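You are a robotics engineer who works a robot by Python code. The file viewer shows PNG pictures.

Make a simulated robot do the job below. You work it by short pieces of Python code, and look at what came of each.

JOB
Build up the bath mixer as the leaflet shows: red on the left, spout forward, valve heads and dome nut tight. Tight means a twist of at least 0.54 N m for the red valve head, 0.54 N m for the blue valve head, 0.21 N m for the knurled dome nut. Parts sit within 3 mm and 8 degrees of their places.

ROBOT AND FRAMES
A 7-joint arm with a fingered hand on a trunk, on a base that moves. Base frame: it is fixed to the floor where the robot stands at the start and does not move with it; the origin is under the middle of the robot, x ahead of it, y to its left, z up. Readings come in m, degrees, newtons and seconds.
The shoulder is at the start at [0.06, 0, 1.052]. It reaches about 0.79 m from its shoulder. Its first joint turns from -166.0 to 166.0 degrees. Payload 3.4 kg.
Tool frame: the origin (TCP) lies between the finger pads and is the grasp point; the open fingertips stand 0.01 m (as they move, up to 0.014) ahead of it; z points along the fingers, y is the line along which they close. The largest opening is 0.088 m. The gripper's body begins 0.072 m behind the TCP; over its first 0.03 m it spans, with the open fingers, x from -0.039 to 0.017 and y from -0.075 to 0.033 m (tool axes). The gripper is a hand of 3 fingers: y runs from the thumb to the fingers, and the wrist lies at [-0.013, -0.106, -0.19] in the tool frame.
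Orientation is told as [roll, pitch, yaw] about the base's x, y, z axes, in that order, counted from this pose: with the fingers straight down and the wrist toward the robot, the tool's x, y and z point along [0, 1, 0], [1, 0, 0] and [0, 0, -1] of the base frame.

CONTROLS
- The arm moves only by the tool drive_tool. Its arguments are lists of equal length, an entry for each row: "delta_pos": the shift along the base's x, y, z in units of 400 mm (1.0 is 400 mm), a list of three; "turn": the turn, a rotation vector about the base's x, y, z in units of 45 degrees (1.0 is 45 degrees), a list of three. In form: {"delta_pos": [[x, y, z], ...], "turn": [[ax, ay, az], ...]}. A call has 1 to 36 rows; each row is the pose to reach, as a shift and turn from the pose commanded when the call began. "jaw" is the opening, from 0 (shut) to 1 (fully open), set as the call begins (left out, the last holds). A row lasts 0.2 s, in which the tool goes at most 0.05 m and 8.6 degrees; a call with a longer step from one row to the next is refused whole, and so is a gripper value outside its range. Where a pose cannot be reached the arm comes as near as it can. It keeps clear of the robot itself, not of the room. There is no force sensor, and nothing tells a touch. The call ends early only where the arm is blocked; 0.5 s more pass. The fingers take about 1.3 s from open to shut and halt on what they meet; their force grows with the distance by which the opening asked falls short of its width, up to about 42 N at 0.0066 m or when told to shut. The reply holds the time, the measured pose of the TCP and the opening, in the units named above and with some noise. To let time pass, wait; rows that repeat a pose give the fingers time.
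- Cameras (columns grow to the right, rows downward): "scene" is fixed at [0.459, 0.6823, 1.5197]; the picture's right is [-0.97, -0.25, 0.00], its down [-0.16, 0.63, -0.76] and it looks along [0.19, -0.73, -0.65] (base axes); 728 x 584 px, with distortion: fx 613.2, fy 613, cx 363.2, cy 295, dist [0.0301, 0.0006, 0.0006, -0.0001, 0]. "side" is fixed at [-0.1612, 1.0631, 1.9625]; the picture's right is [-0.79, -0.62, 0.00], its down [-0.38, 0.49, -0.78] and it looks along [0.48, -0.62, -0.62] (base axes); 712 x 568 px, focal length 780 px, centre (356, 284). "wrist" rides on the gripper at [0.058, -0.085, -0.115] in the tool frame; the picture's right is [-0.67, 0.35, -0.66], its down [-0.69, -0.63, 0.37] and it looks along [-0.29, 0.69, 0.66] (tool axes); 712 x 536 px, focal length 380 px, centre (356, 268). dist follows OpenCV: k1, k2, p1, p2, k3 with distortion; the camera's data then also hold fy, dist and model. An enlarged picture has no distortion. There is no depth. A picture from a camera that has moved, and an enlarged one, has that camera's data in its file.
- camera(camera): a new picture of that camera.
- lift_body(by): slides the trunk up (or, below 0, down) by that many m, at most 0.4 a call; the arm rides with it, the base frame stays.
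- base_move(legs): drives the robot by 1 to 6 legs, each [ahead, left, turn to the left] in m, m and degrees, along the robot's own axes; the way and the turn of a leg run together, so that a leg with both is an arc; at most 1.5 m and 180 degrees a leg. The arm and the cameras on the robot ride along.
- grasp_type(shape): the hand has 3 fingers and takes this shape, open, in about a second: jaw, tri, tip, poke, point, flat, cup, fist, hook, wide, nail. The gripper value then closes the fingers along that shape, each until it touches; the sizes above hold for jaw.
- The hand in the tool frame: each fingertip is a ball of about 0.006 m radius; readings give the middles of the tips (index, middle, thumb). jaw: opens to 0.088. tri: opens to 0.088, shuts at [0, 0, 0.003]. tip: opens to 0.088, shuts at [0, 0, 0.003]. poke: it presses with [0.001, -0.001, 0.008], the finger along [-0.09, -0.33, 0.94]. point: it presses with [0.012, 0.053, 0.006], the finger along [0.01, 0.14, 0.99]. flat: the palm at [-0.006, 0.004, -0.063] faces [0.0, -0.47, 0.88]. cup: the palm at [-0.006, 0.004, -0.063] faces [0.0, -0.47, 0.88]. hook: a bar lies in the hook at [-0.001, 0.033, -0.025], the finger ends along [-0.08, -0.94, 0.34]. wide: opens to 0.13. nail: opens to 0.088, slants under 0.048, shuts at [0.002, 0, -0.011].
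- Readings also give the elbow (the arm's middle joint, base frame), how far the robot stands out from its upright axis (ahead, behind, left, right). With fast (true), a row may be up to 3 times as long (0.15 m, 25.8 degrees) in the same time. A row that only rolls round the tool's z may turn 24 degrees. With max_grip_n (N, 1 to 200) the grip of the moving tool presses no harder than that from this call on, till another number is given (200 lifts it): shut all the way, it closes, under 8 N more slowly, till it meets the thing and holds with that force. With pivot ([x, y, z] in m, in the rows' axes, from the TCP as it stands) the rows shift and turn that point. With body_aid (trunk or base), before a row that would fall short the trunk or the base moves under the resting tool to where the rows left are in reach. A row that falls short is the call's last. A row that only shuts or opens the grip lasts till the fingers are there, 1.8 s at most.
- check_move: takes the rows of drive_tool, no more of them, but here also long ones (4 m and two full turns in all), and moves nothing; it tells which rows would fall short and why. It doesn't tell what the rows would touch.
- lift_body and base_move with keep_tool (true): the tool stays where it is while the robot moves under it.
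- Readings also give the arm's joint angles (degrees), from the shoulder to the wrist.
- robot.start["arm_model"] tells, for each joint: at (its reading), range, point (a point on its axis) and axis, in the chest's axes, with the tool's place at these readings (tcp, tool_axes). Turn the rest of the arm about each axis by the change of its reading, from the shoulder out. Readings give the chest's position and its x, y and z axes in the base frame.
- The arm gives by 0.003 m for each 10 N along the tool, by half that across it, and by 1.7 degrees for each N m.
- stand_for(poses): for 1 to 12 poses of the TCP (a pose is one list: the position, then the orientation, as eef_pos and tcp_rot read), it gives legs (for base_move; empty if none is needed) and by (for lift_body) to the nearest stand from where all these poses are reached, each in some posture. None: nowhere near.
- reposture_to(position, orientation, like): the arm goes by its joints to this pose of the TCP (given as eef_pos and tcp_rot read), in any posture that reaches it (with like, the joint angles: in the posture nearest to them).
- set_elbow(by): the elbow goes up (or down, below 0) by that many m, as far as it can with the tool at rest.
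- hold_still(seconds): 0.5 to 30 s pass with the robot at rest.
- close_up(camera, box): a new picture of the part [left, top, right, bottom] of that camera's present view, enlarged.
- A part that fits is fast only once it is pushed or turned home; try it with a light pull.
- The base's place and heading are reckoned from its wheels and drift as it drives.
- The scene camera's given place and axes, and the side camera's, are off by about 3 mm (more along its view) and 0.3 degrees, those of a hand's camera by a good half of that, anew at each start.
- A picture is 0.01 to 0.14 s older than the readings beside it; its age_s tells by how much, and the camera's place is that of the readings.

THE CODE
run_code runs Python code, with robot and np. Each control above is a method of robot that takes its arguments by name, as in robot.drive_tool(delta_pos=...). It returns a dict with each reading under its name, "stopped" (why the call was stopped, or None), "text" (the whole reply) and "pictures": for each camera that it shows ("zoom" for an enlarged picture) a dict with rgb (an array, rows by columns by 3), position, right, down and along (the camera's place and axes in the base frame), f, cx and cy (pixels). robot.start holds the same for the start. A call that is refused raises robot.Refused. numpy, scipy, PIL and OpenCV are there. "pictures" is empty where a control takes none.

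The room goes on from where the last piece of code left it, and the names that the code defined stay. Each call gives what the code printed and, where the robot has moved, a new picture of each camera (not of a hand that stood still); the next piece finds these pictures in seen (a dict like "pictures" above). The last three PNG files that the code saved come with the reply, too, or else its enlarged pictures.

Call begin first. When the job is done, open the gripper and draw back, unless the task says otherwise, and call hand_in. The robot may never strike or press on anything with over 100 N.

Request:
begin()

```text
The code runs in /workdir/runs/start0.
time_s: 0.0
eef_pos: [0.4498, 0.3339, 1.0778]
tcp_rot: [-0.1, -0.2, 0.0]
opening: 0.0874
shape: jaw
fingertips: [[0.005, 0.0487, 0.0016], [-0.0089, 0.0503, 0.0038], [-0.0002, -0.0497, 0.0011]]
joint angles: [81.2, -39.7, 102.2, 81.4, 21.7, 55.5, 29.0]
elbow: [0.0689, 0.1759, 1.2478]
trunk travel left (down, up): [-0.525, 0.065]
robot x, y, heading: [-0.0013, 0.0, -0.1]
stands out: [0.513, 0.245, 0.41, 0.237]
chest position: [-0.0011, 0.0009, 1.0509]
chest axes: [[1.0, 0.0, 0.0005], [0.0, 1.0, -0.0012], [-0.0005, 0.0012, 1.0]]
at 0 s; pictures: scene, wrist, side
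```

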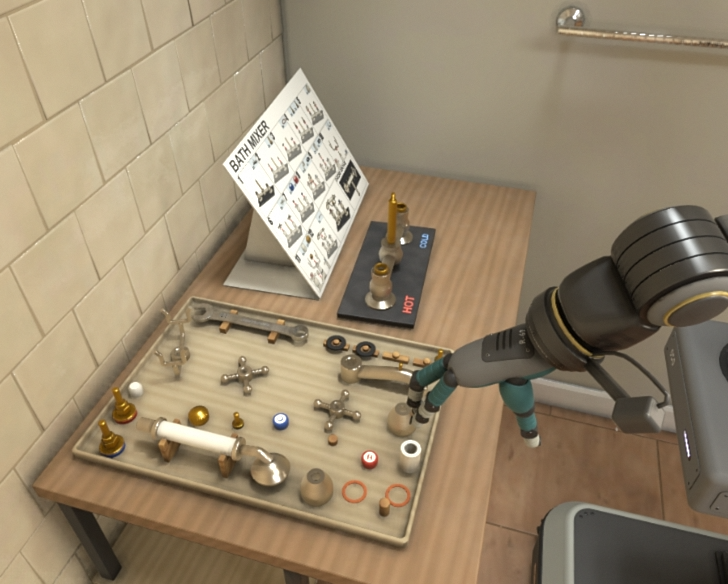

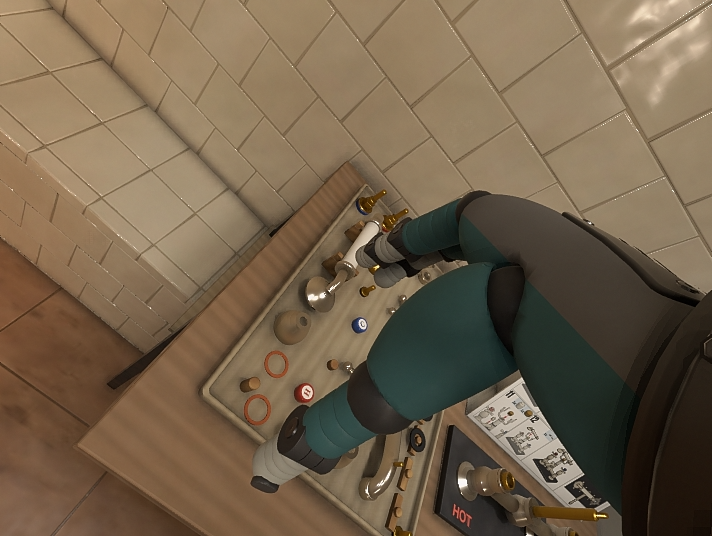

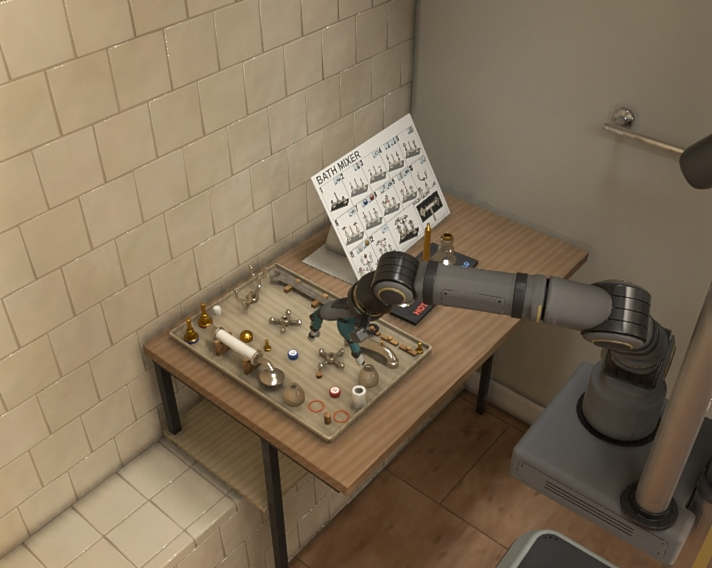

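```python
import json
print(robot.start.keys())
print(robot.start['arm_model'])
from PIL import Image
def zoom(cam,box,name):
    r=robot.close_up(camera=cam,box=box)
    p=r['pictures']['zoom']
    Image.fromarray(p['rgb']).save(name+'.png')
    return p
a=zoom('side',[300,105,460,285],'z1')
b=zoom('scene',[215,60,385,300],'z2')
c=zoom('scene',[60,280,470,560],'z3')
print({k:v for k,v in a.items() if k!='rgb'},a['rgb'].shape)
```

```text
dict_keys(['stopped', 'text', 'time_s', 'eef_pos', 'tcp_rot', 'opening', 'shape', 'fingertips', 'joint angles', 'elbow', 'trunk travel left (down, up)', 'robot x, y, heading', 'stands out', 'chest position', 'chest axes', 'pictures', 'arm_model'])
{'at': [81.23, -39.65, 102.16, 81.42, 21.67, 55.47, 28.97], 'range': [[-164.0, 164.0], [-84.0, 118.0], [-147.0, 147.0], [2.0, 147.0], [-164.0, 164.0], [-115.0, 115.0], [-172.0, 172.0]], 'point': [[0.0605, -0.0011, -0.1532], [0.0605, -0.0013, 0.0003], [0.053, 0.0479, 0.0605], [0.0676, 0.1733, 0.1964], [0.1506, 0.2328, 0.2214], [0.3441, 0.3172, 0.2176], [0.3863, 0.3174, 0.1617]], 'axis': [[-0.0005, 0.0012, -1.0], [0.9883, 0.1524, -0.0003], [-0.0968, 0.6297, 0.7707], [-0.3233, 0.7125, -0.6228], [0.9164, 0.3999, -0.0181], [-0.3876, 0.875, -0.2899], [0.6019, 0.0021, -0.7985]], 'slides': [False, False, False, False, False, False, False], 'tcp': [0.45, 0.3304, 0.0278], 'tool_axes': [[-0.001, 1.0, 0.0018], [1.0, 0.001, 0.0001], [0.0001, 0.0018, -1.0]]}
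{'position': array([-0.1612,  1.0631,  1.9625]), 'right': array([-0.7863, -0.6179,  0.    ]), 'down': array([-0.3834,  0.4879, -0.7842]), 'along': array([ 0.4845, -0.6166, -0.6205]), 'f': 2462.2, 'cx': 280.3, 'cy': 564.8, 'age_s': 0.093} (568, 712, 3)
at 0 s; pictures: z1.png, z2.png, z3.png
```

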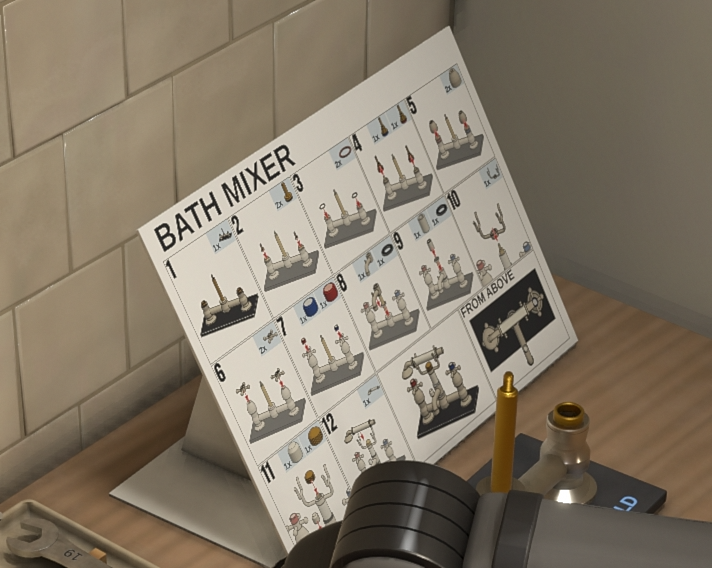

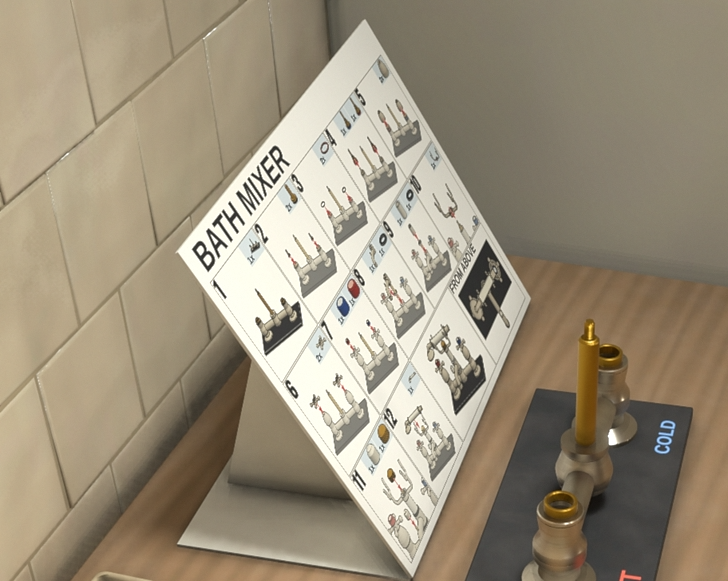

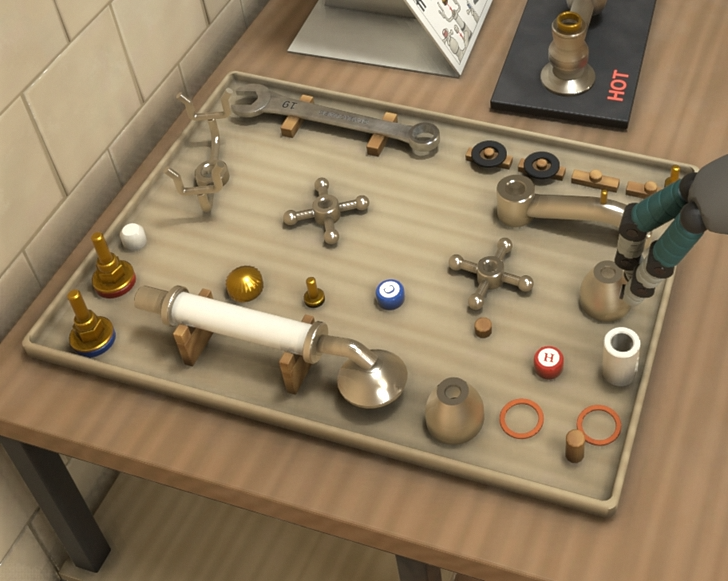

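```python
a=zoom('side',[315,150,395,230],'z1')
b=zoom('side',[365,120,445,200],'z2')
c=zoom('side',[350,185,455,265],'z3')
```

```text
at 0 s; pictures: z1.png, z2.png, z3.png
```

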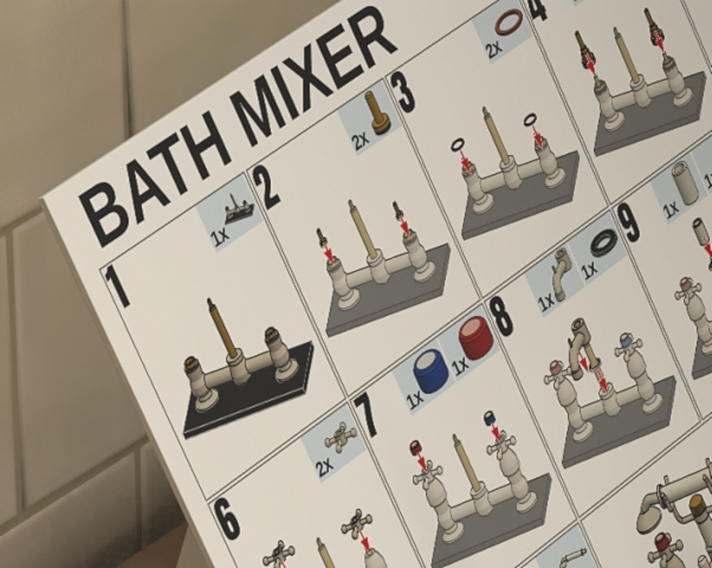

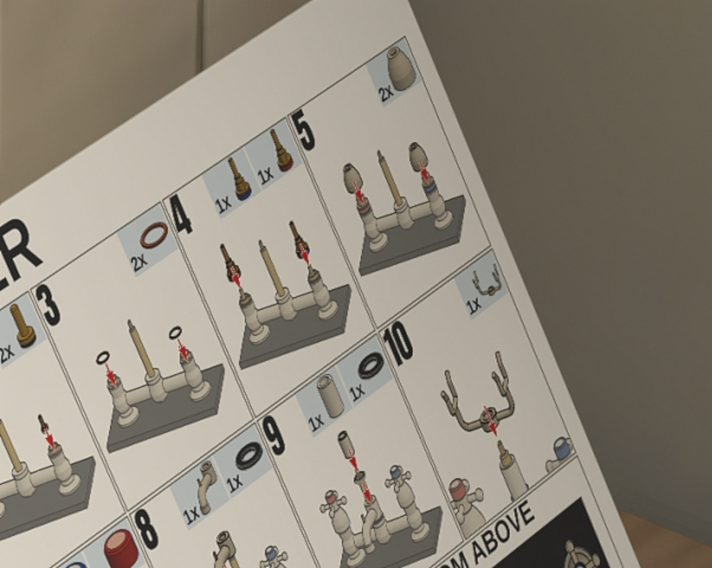

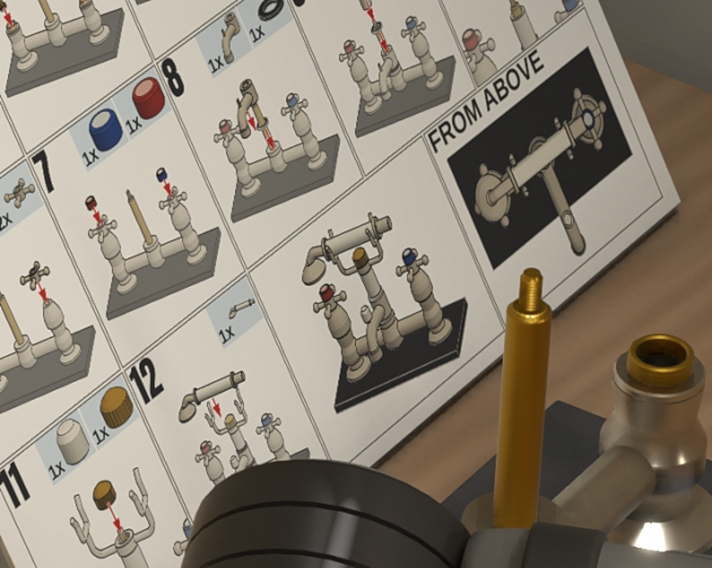

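```python
import cv2
from scipy.spatial.transform import Rotation as Rot
for k,p in robot.start['pictures'].items(): print(k,{a:b for a,b in p.items() if a!='rgb'})
def ray(p,u,v):
    if 'dist' in p and p['dist'] is not None:
        K=np.array([[p['f'],0,p['cx']],[0,p.get('fy',p['f']),p['cy']],[0,0,1]])
        x,y=cv2.undistortPoints(np.array([[[u,v]]],float),K,np.array(p['dist'],float))[0,0]
    else:
        x=(u-p['cx'])/p['f'];y=(v-p['cy'])/p['f']
    d=np.array(p['along'])+x*np.array(p['right'])+y*np.array(p['down'])
    return np.array(p['position'],float),d/np.linalg.norm(d)
def proj(p,X):
    X=np.atleast_2d(np.array(X,float))-np.array(p['position'])
    z=X@np.array(p['along']);x=X@np.array(p['right'])/z;y=X@np.array(p['down'])/z
    if 'dist' in p and p['dist'] is not None:
        k1,k2,p1,p2,k3=p['dist'];r2=x*x+y*y;s=1+k1*r2+k2*r2*r2+k3*r2**3
        x,y=x*s+2*p1*x*y+p2*(r2+2*x*x),y*s+p1*(r2+2*y*y)+2*p2*x*y
    return np.squeeze(np.stack([x*p['f']+p['cx'],y*p.get('fy',p['f'])+p['cy']],1))
def tri(obs):
    A=np.zeros((3,3));b=np.zeros(3);R=[]
    for p,u,v in obs:
        o,d=ray(p,u,v);M=np.eye(3)-np.outer(d,d);A+=M;b+=M@o;R.append((o,M))
    X=np.linalg.solve(A,b)
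    return X,[round(float(np.linalg.norm(M@(X-o))),4) for o,M in R]
def onz(p,u,v,z):
    o,d=ray(p,u,v);return o+d*(z-o[2])/d[2]
np.set_printoptions(precision=4,suppress=True)
S=robot.start['pictures']
print('top post',tri([(S['scene'],393,193),(S['side'],429,224)]))
print('table corner',tri([(S['scene'],33,487),(S['side'],143,347)]))
print('red cap',tri([(S['scene'],369.5,457),(S['side'],335,390)]))
print('blue cap',tri([(S['scene'],280.5,419),(S['side'],293,353)]))
a=zoom('scene',[300,310,460,440],'z1')
b=zoom('scene',[90,280,250,470],'z2')
c=zoom('scene',[320,180,450,330],'z3')
```

```text
scene {'position': array([0.459 , 0.6823, 1.5197]), 'right': array([-0.9686, -0.2486,  0.    ]), 'down': array([-0.1624,  0.6329, -0.757 ]), 'along': array([ 0.1882, -0.7332, -0.6534]), 'f': 613.2, 'cx': 363.2, 'cy': 295.0, 'fy': 613.0, 'dist': array([ 0.0301,  0.0006,  0.0006, -0.0001,  0.    ]), 'model': 'radial', 'age_s': 0.078}
wrist {'position': array([0.3655, 0.3918, 1.1908]), 'right': array([ 0.3488, -0.6694,  0.656 ]), 'down': array([-0.628 , -0.6864, -0.3665]), 'along': array([ 0.6956, -0.2841, -0.6598]), 'f': 380.4, 'cx': 356.0, 'cy': 268.0, 'age_s': 0.068}
side {'position': array([-0.1612,  1.0631,  1.9625]), 'right': array([-0.7863, -0.6179,  0.    ]), 'down': array([-0.3834,  0.4879, -0.7842]), 'along': array([ 0.4845, -0.6166, -0.6205]), 'f': 780.3, 'cx': 356.0, 'cy': 284.0, 'age_s': 0.093}
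top post (array([ 0.6382, -0.2289,  0.9504]), [0.0038, 0.0038])
table corner (array([1.0416, 0.3243, 0.7301]), [0.0029, 0.0029])
red cap (array([0.5764, 0.1927, 0.7811]), [0.0026, 0.0026])
blue cap (array([0.7208, 0.1617, 0.7803]), [0.0033, 0.0033])
at 0 s; pictures: z1.png, z2.png, z3.png
```

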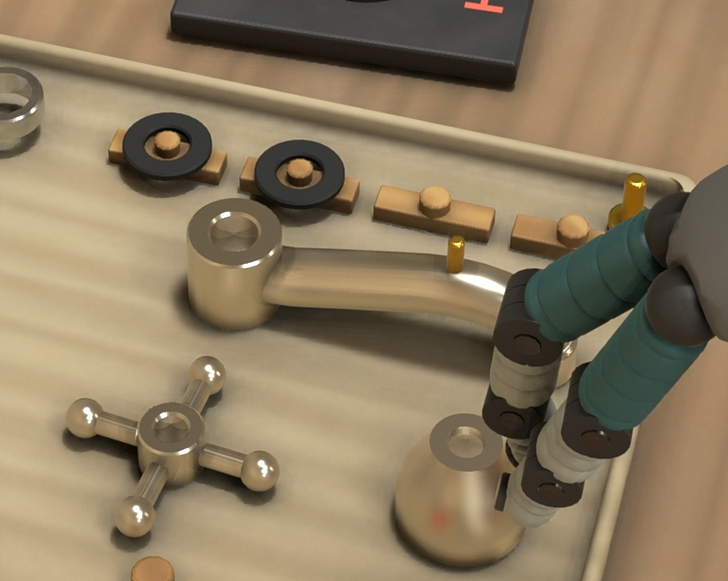

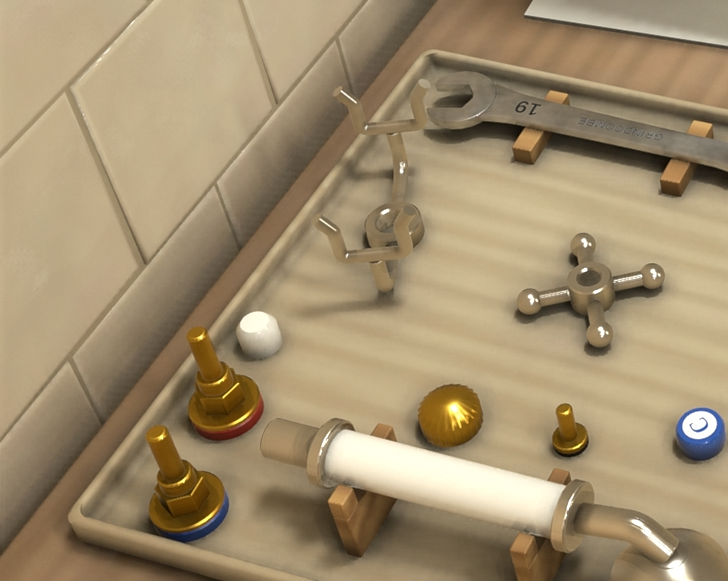

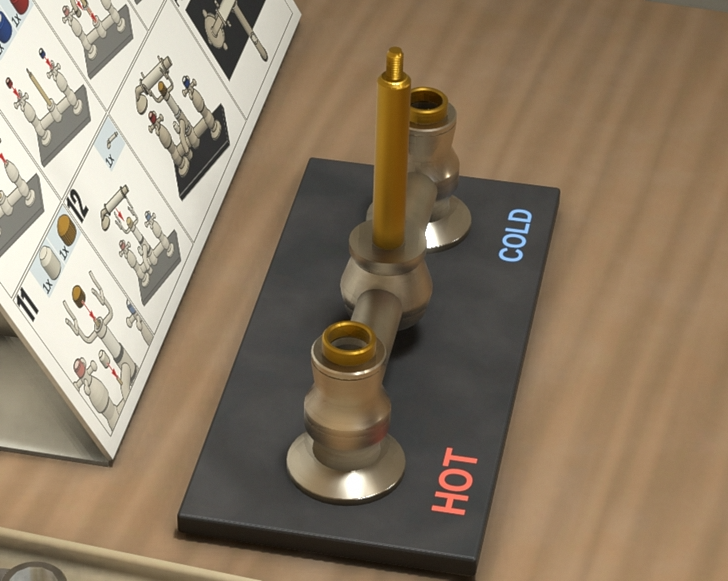

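```python
R0=np.array([[0,1,0],[1,0,0],[0,0,-1.]])
def Rof(rpy): return Rot.from_euler('xyz',rpy,degrees=True).as_matrix()@R0
def rpyof(R): return Rot.from_matrix(R@R0.T).as_euler('xyz',degrees=True)
def Rz(a): return Rot.from_euler('z',a,degrees=True).as_matrix()
class ST: pass
st=ST(); st.p=np.array(robot.start['eef_pos'],float); st.R=Rof(robot.start['tcp_rot']); st.last=robot.start
def brief(r):
    return f"t={r['time_s']} pos={np.array(r['eef_pos'])} rot={np.array(r['tcp_rot'])} open={r['opening']} stop={r['stopped']} q={r['joint angles']}"
def send(poses,jaw=None,verbose=True,**kw):
    dp=[((np.array(p)-st.p)/0.4).tolist() for p,R in poses]
    tu=[(Rot.from_matrix(R@st.R.T).as_rotvec(degrees=True)/45).tolist() for p,R in poses]
    a=dict(delta_pos=dp,turn=tu,**kw)
    if jaw is not None: a['jaw']=float(jaw)
    r=robot.drive_tool(**a)
    st.last=r
    if r['stopped']:
        print('STOPPED',r['text'])
        st.p=np.array(r['eef_pos'],float); st.R=Rof(r['tcp_rot'])
    else:
        st.p=np.array(poses[-1][0],float); st.R=poses[-1][1]
    if verbose: print(brief(r))
    return r
def interp(p0,Ra,p1,Rb,step=0.04,astep=7):
    rv=Rot.from_matrix(Rb@Ra.T).as_rotvec()
    n=max(1,int(np.ceil(max(np.linalg.norm(p1-p0)/step,np.degrees(np.linalg.norm(rv))/astep)-1e-9)))
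    return [(p0+(p1-p0)*i/n,Rot.from_rotvec(rv*i/n).as_matrix()@Ra) for i in range(1,n+1)]
def go(p=None,R=None,jaw=None,step=0.04,astep=7,hold=0,verbose=True,**kw):
    p=st.p.copy() if p is None else np.array(p,float)
    R=st.R if R is None else (Rof(R) if np.ndim(R)==1 else R)
    P=interp(st.p,st.R,p,R,step,astep)+[(p,R)]*hold
    while P:
        r=send(P[:36],jaw,verbose and len(P)<=36,**kw);P=P[36:]
        if r['stopped']: break
    return r
def chk(p,R):
    R=Rof(R) if np.ndim(R)==1 else R
    P=interp(st.p,st.R,np.array(p,float),R,0.1,20)
    dp=[((np.array(p)-st.p)/0.4).tolist() for p,R in P]
    tu=[(Rot.from_matrix(R@st.R.T).as_rotvec(degrees=True)/45).tolist() for p,R in P]
    return robot.check_move(delta_pos=dp,turn=tu)['text']
print(chk([0.45,-0.2,1.15],[0,-30,0]))
print(chk([0.45,-0.2,1.15],[0,0,0]))
print(chk([0.45,-0.2,1.1],[0,-10,20]))
```

```text
every row is in reach
fingertips at the last pose, as now bent (base frame): [[0.493, -0.197, 1.174], [0.495, -0.211, 1.174], [0.407, -0.202, 1.126]]
every row is in reach
fingertips at the last pose, as now bent (base frame): [[0.499, -0.197, 1.149], [0.5, -0.211, 1.148], [0.4, -0.202, 1.151]]
every row is in reach
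fingertips at the last pose, as now bent (base frame): [[0.494, -0.181, 1.108], [0.5, -0.193, 1.107], [0.404, -0.219, 1.092]]
at 0 s; pictures: scene, wrist, side
```

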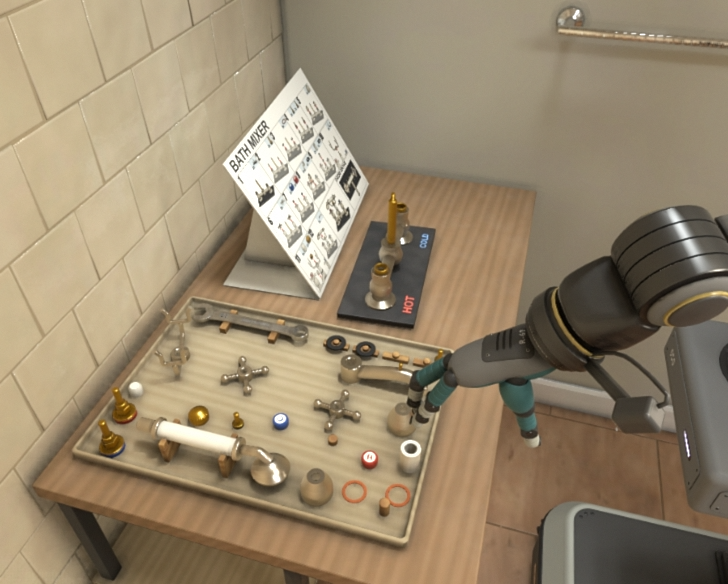

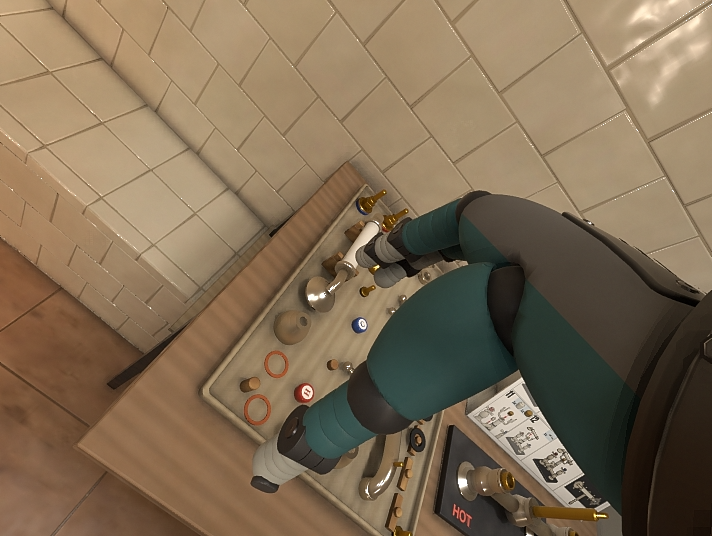

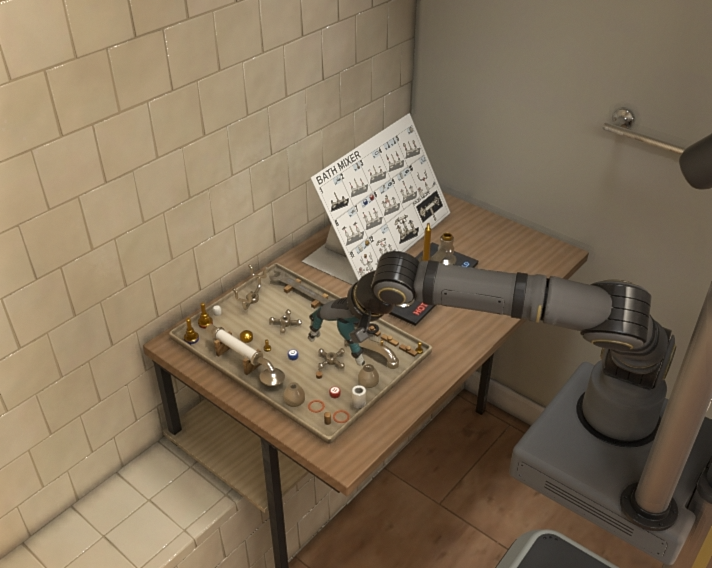

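```python
r=go([0.45,-0.1,1.13],[0,0,0])
r=go([0.55,-0.35,1.08],[0,-12,0])
```

```text
t=2.9 pos=[ 0.4495 -0.1012  1.1305] rot=[-0.1 -0.2  0. ] open=0.0875 stop=None q=[47.5, -9.8, 22.5, 104.1, 23.0, 52.4, -33.1]
t=5.5 pos=[ 0.5514 -0.3524  1.0819] rot=[  0.  -12.1   0.2] open=0.0875 stop=None q=[55.3, 40.4, 17.1, 54.2, 27.8, 53.1, -56.1]
at 6 s; pictures: scene, wrist, side
```

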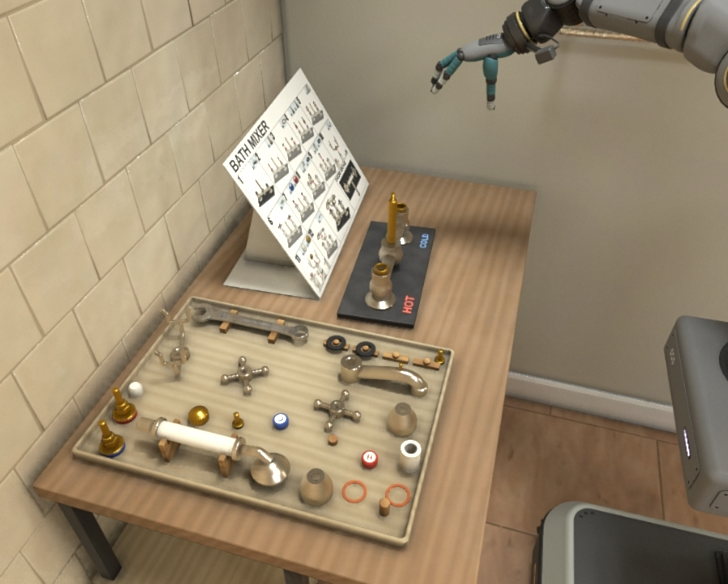

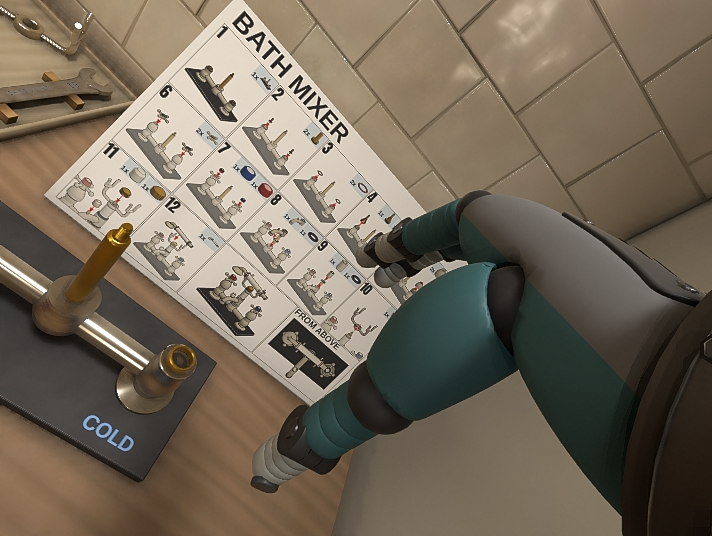

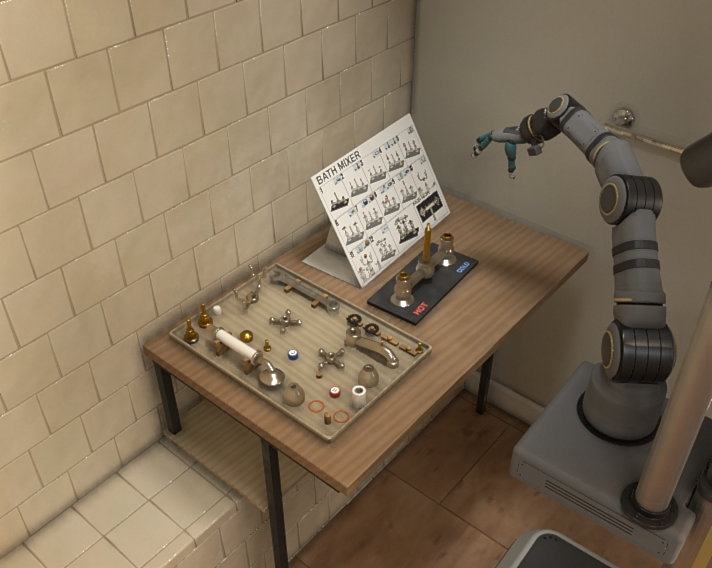

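```python
def zr(cam,cx,cy,h,name,ang=0):
    W={'wrist':(712,536),'scene':(728,584),'side':(712,568)}[cam]
    w=h*W[0]/W[1]
    b=[cx-w,cy-h,cx+w,cy+h]
    sx=max(0,-b[0])-max(0,b[2]-W[0]); sy=max(0,-b[1])-max(0,b[3]-W[1])
    b=[int(round(b[0]+sx)),int(round(b[1]+sy)),int(round(b[2]+sx)),int(round(b[3]+sy))]
    p=robot.close_up(camera=cam,box=b)['pictures']['zoom']
    if name:
        im=Image.fromarray(p['rgb'])
        if ang: im=im.rotate(ang,expand=True,resample=Image.BICUBIC)
        im.save(name+'.png')
    return p
a=zr('wrist',130,215,70,'z1',42)
b=zr('wrist',275,325,75,'z2',42)
c=zr('wrist',295,265,60,'z3',42)
```

```text
at 6 s; pictures: z1.png, z2.png, z3.png
```

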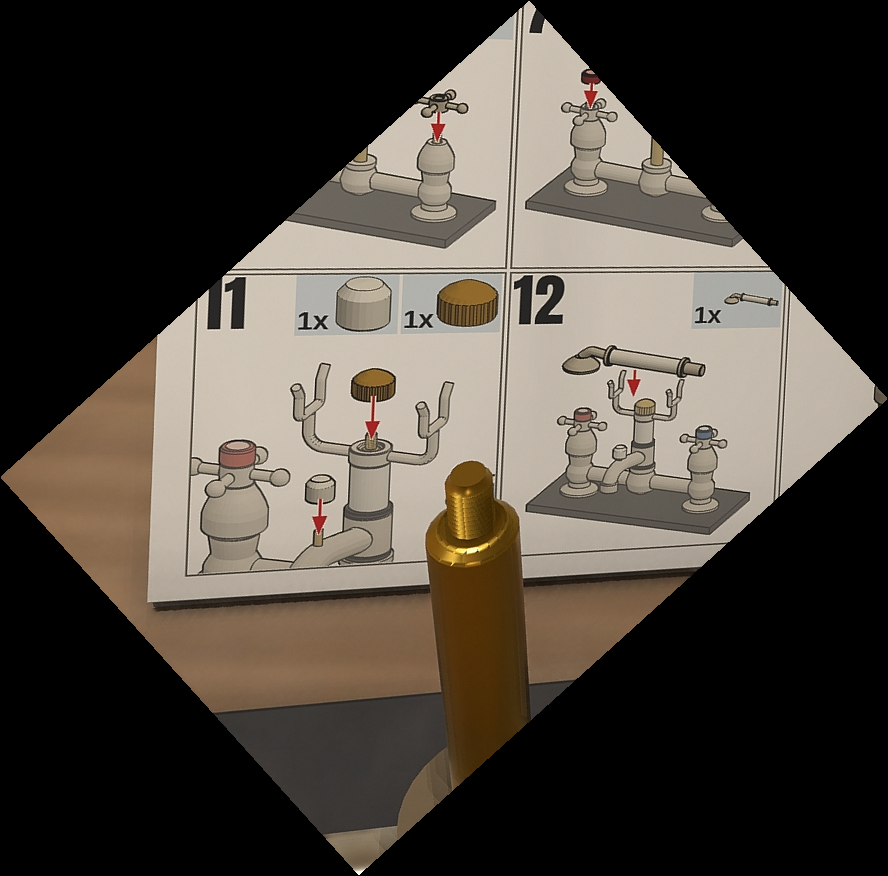

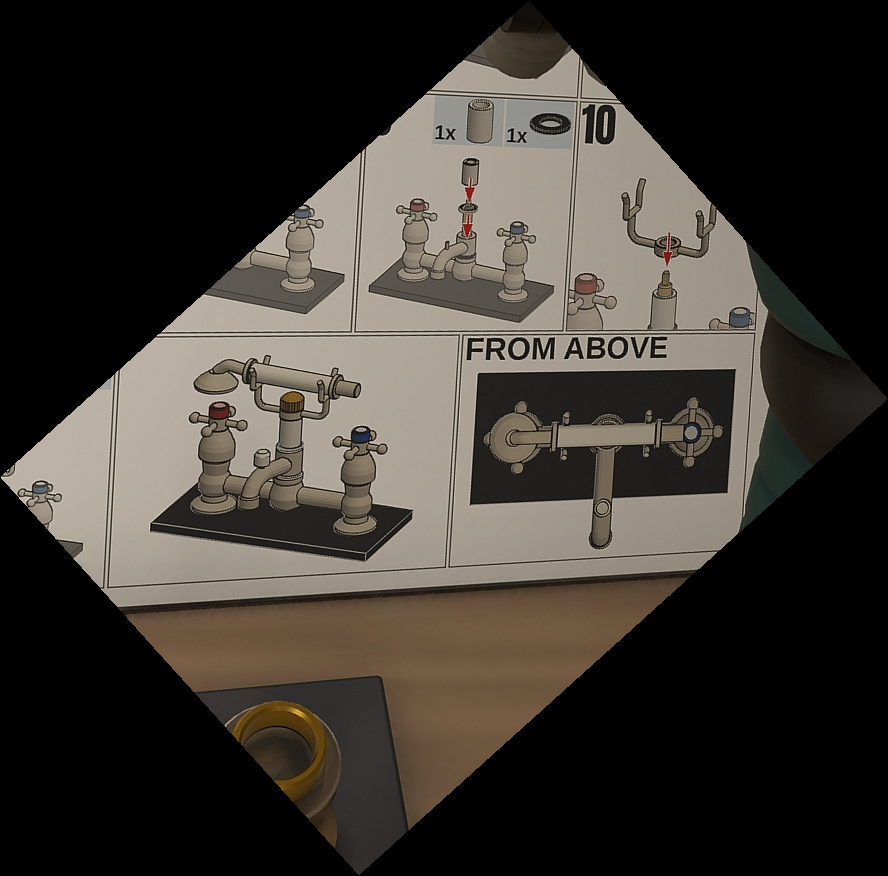

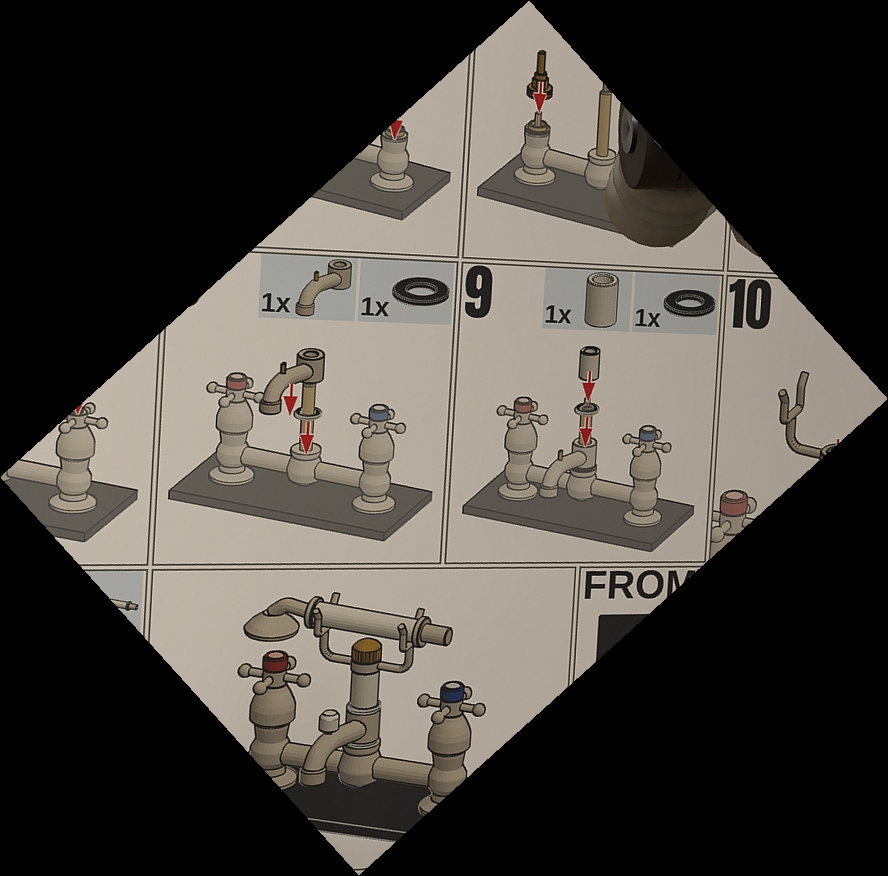

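```python
a=zr('wrist',305,170,55,'z1',42)
b=zr('wrist',195,165,55,'z2',42)
c=zr('wrist',308,358,42,'z3',42)
```

```text
at 6 s; pictures: z1.png, z2.png, z3.png
```

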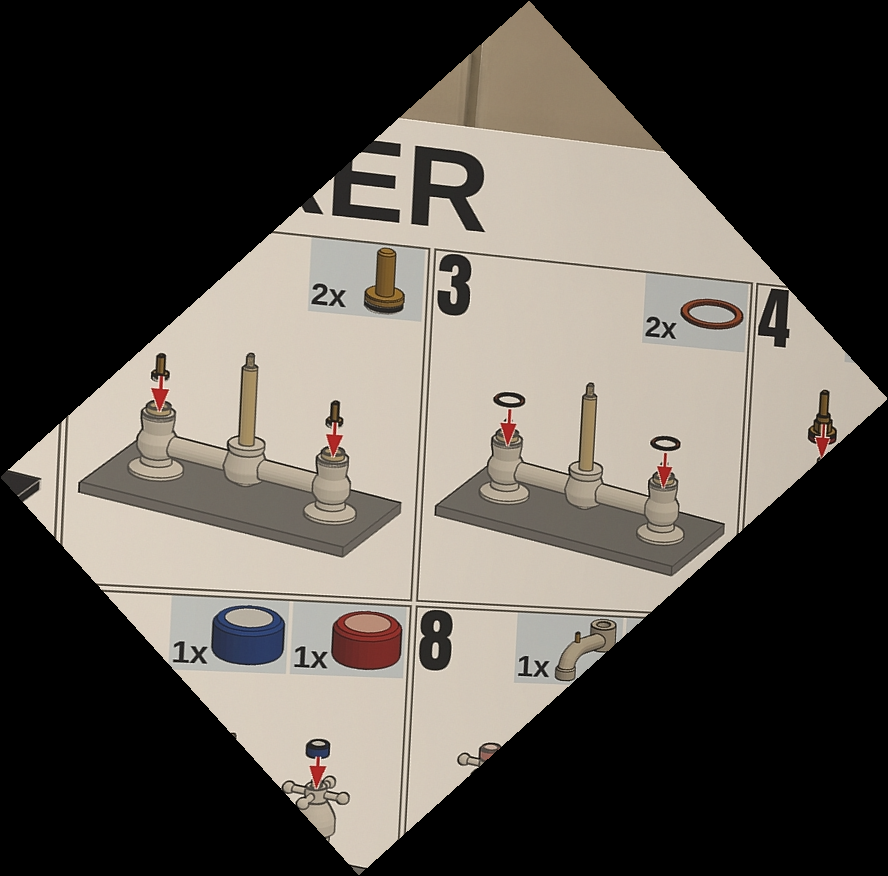

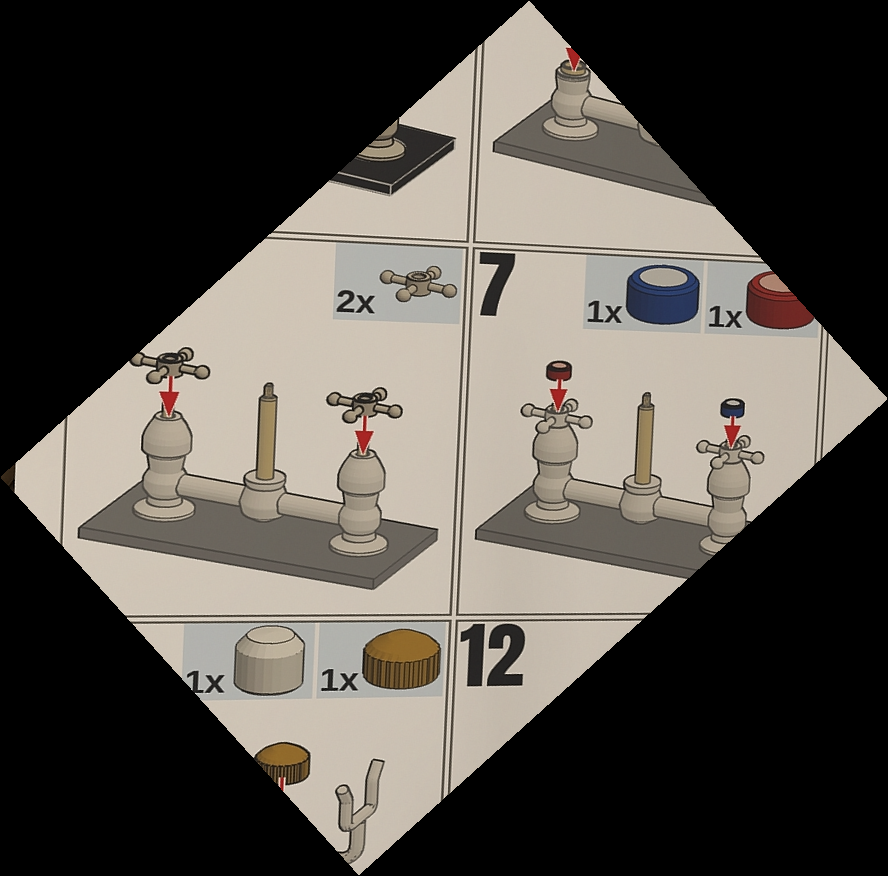

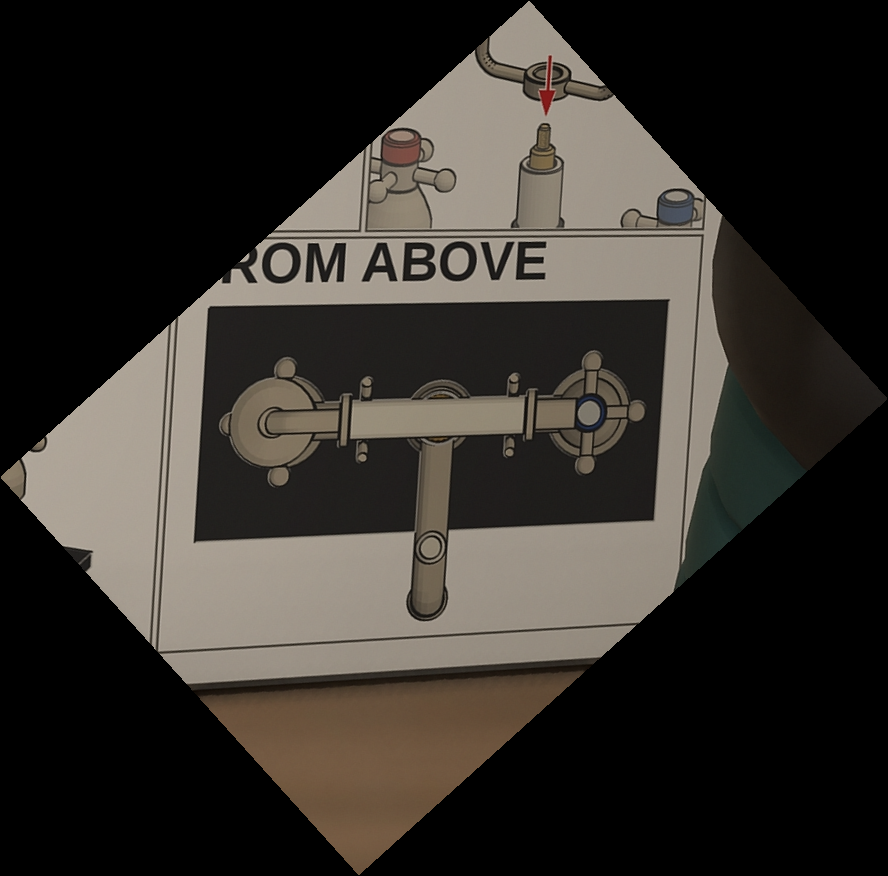

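```python
sc,sd,wr=seen['scene'],seen['side'],seen['wrist']
print('table far front',tri([(sc,537,191),(sd,587,252)]))
print('trunk far front top',tri([(sc,681,317),(sd,584,362)]))
print('post top',tri([(sc,393.3,192.5),(sd,429,223),(wr,127,227)]))
print('cold neck',tri([(sc,402,206),(sd,447,236),(wr,183,357)]))
print('plate corner',tri([(sc,435,228),(sd,477,259),(wr,139,480)]))
print('leaflet corner',tri([(sc,319,296),(sd,363,286),(wr,44,195)]))
for z in (0.75,):
    print('near front',onz(sd,347,490,z),'trunk near',onz(sd,513,449,0.85))
    for n,(u,v) in dict(bluehead=(111,446),redhead=(124,413),knob=(135,390),cradle=(180,357),nut=(198,415),jump1=(238,423),jump2=(440,359),ring1=(354,491),ring2=(397,495),sh1=(316,491),sh2=(402,422),sleeve=(410,464),hot=(380,300)).items():
        print(n,onz(sc,u,v,0.76))
print(robot.stand_for(poses=[[0.95,0.27,0.79,0,0,0],[0.62,-0.3,0.9,0,0,0],[0.62,-0.22,1.05,0,0,0],[0.5,0.25,0.76,0,0,0]])['text'])
print(robot.stand_for(poses=[[0.95,0.27,0.79,0,0,0],[0.5,0.25,0.76,0,0,0],[0.5,0.0,0.76,0,0,0]])['text'])
print(st.last['stands out'])
```

```text
table far front (array([ 0.377 , -0.5843,  0.7846]), [0.004, 0.004])
trunk far front top (array([ 0.1701, -0.0828,  0.8958]), [0.0026, 0.0026])
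post top (array([ 0.6422, -0.2404,  0.9441]), [0.0038, 0.004, 0.0012])
cold neck (array([ 0.6452, -0.3371,  0.8556]), [0.0054, 0.0067, 0.0025])
plate corner (array([ 0.5792, -0.3845,  0.7837]), [0.0033, 0.0052, 0.0025])
leaflet corner (array([ 0.7519, -0.1296,  0.7706]), [0.0038, 0.0029, 0.0018])
near front [0.4137 0.3588 0.75  ] trunk near [0.1857 0.1608 0.85  ]
bluehead [0.9519 0.2501 0.76  ]
redhead [0.966  0.1914 0.76  ]
knob [0.9738 0.146  0.76  ]
cradle [0.9382 0.0624 0.76  ]
nut [0.8541 0.1672 0.76  ]
jump1 [0.7884 0.1663 0.76  ]
jump2 [ 0.5109 -0.0421  0.76  ]
ring1 [0.5872 0.234  0.76  ]
ring2 [0.5284 0.2252 0.76  ]
sh1 [0.638 0.247 0.76 ]
sh2 [0.5466 0.1026 0.76  ]
sleeve [0.5206 0.1725 0.76  ]
hot [ 0.6437 -0.1641  0.76  ]
legs: [[0.375, 0.0, 0.0]]
by: -0.2
legs: [[0.3, 0.45, 0.0]]
by: 0.0
[0.611, 0.245, 0.239, 0.417]
at 6 s; pictures: scene, wrist, side
```

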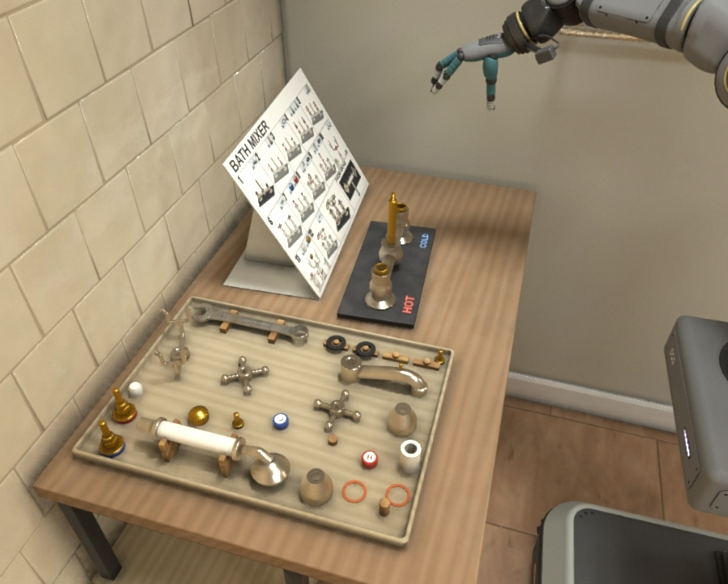

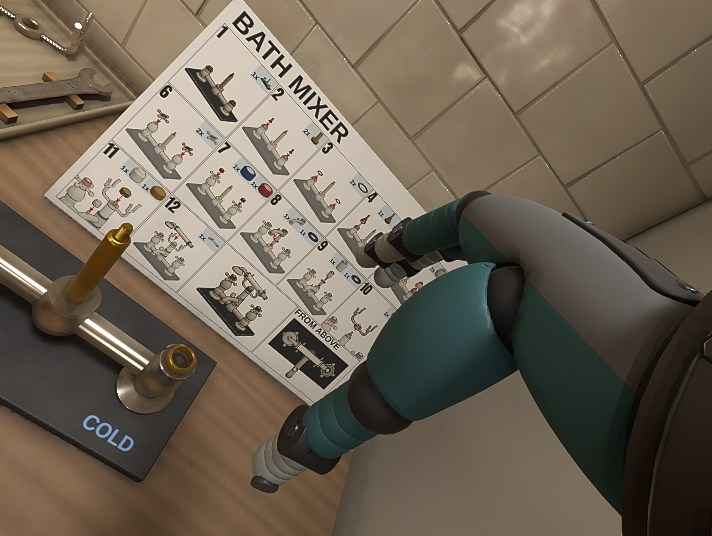

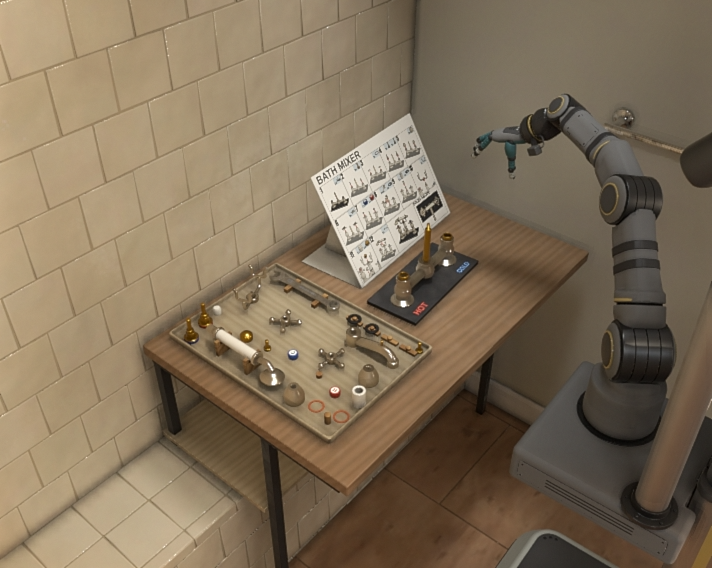

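```python
print('far leg foot',onz(sd,482,413,0))
o,d=ray(sd,513,478); print('trunk bottom', o+d*(0.18-o[0])/d[0]); o,d=ray(sd,513,449); print('trunk top', o+d*(0.18-o[0])/d[0])
o,d=ray(sd,283,568); print('near leg', o+d*(0.33-o[1])/d[1])
r=go([0.45,-0.2,1.08],[0,0,0])
r=robot.base_move(legs=[[0.12,0,0]]); print(r['text'])
def sync(r=None,n=1):
    r=robot.hold_still(seconds=0.5) if r is None else r
    st.last=r; st.p=np.array(r['eef_pos'],float); st.R=Rof(r['tcp_rot'])
sync(r)
for p,y in [([0.79,0.166,0.78],0),([0.51,-0.04,0.78],0),([0.52,0.22,0.77],0),([0.645,-0.33,0.86],0),([0.645,-0.33,0.86],60),([0.645,-0.33,0.86],-90),([0.645,-0.24,1.05],0)]:
    print(p,y,chk(p,[0,0,y]).split('\n')[0])
```

```text
far leg foot [ 0.6083 -0.6     0.    ]
trunk bottom [0.18   0.1478 0.7579]
trunk top [0.18   0.1757 0.8684]
near leg [0.6436 0.33   0.2204]
t=7.6 pos=[ 0.4474 -0.2013  1.0823] rot=[0.1 0.1 0.5] open=0.0875 stop=None q=[55.0, 2.7, 18.2, 101.1, 27.8, 49.1, -50.6]
time_s: 9.2
eef_pos: [0.5672, -0.2031, 1.0806]
tcp_rot: [0.1, 0.1, 0.4]
opening: 0.0875
shape: jaw
fingertips: [[0.005, 0.0487, 0.0016], [-0.0089, 0.0503, 0.0038], [-0.0002, -0.0497, 0.0011]]
joint angles: [55.0, 2.7, 18.2, 101.0, 27.8, 49.1, -50.6]
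elbow: [0.2111, -0.0309, 1.3091]
trunk travel left (down, up): [-0.526, 0.064]
robot x, y, heading: [0.1206, -0.0006, 0.1]
stands out: [0.512, 0.255, 0.239, 0.269]
chest position: [0.1188, -0.0001, 1.0519]
chest axes: [[1.0, -0.0019, 0.0002], [0.0019, 1.0, -0.0002], [-0.0002, 0.0002, 1.0]]
[0.79, 0.166, 0.78] 0 every row is in reach
[0.51, -0.04, 0.78] 0 every row is in reach
[0.52, 0.22, 0.77] 0 every row is in reach
[0.645, -0.33, 0.86] 0 every row is in reach
[0.645, -0.33, 0.86] 60 would fall short: row 3 (row 3: the arm is stretched; short by 0.03 m and 7.0 degrees; no clear posture reaches the last pose from here; it does with the base 0.071 m ahead and -0.071 to the left; it does with the tool turned by [-15.0, -26.0, 0.0] degrees about the base axes; with body_aid the robot looks for a place from which the rows are in reach)
[0.645, -0.33, 0.86] -90 every row is in reach
[0.645, -0.24, 1.05] 0 every row is in reach
at 9 s; pictures: scene, wrist, side
```

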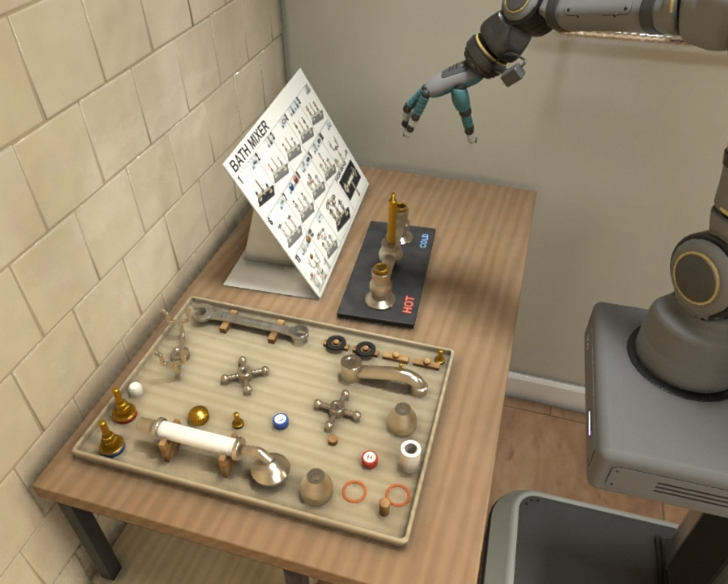

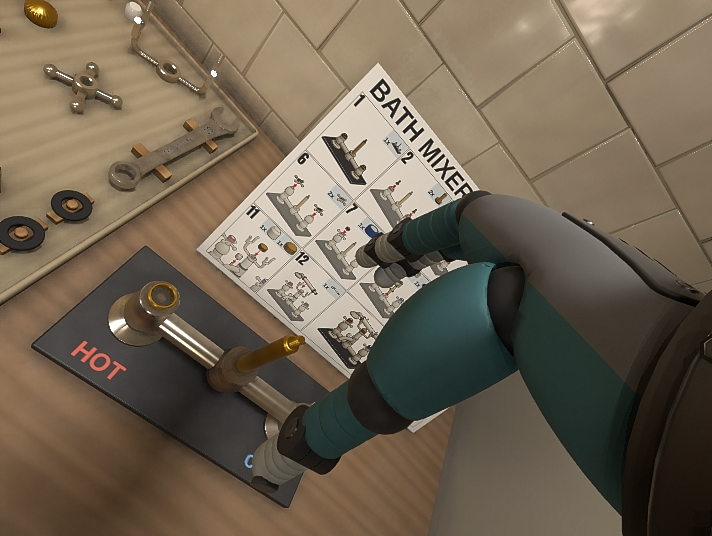

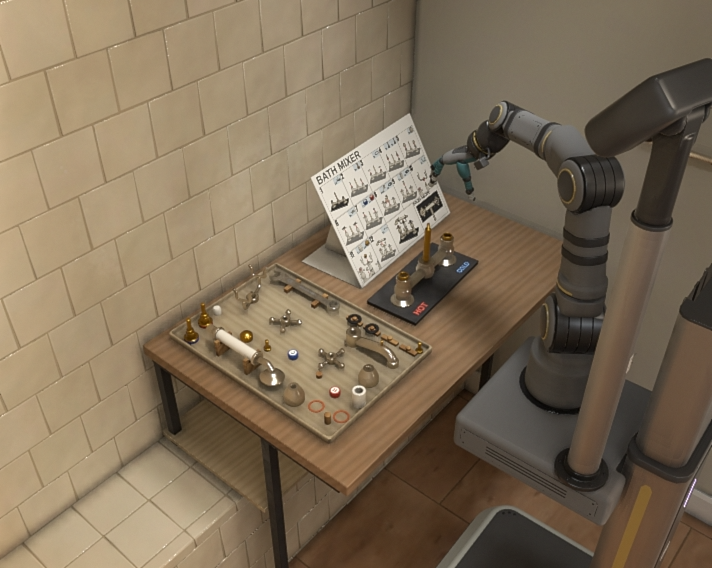

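```python
import time
t=time.time();L=[]
for i in range(12):
    r=robot.hold_still(seconds=0.5);L.append(list(r['eef_pos'])+list(r['tcp_rot'])+list(r['joint angles']))
print(time.time()-t);L=np.array(L);print(L.mean(0),L.std(0))
t=time.time()
for i in range(4):
    r=robot.camera(camera='wrist'); p=r['pictures']['wrist']; print(r.keys() if i==0 else '',p['position'],p['along'],p['right'], r.get('eef_pos'))
print(time.time()-t)
print(r['text'])
```

```text
4.1668689250946045
[  0.5668  -0.2031   1.0807   0.1      0.1      0.4     55.       2.7
  18.2    101.0583  27.8     49.1    -50.6   ] [0.     0.     0.     0.     0.     0.     0.     0.     0.     0.0493
 0.     0.     0.    ]
dict_keys(['stopped', 'text', 'taken', 'pictures']) [ 0.4818 -0.1452  1.1942] [ 0.6954 -0.2806 -0.6616] [ 0.3505 -0.6713  0.6532] None
 [ 0.4818 -0.1452  1.1942] [ 0.6954 -0.2806 -0.6616] [ 0.3505 -0.6713  0.6532] None
 [ 0.4818 -0.1452  1.1942] [ 0.6954 -0.2806 -0.6616] [ 0.3505 -0.6713  0.6532] None
 [ 0.4818 -0.1452  1.1942] [ 0.6954 -0.2806 -0.6616] [ 0.3505 -0.6713  0.6532] None
2.378615617752075
taken
at 15 s; pictures: scene, wrist, side
```

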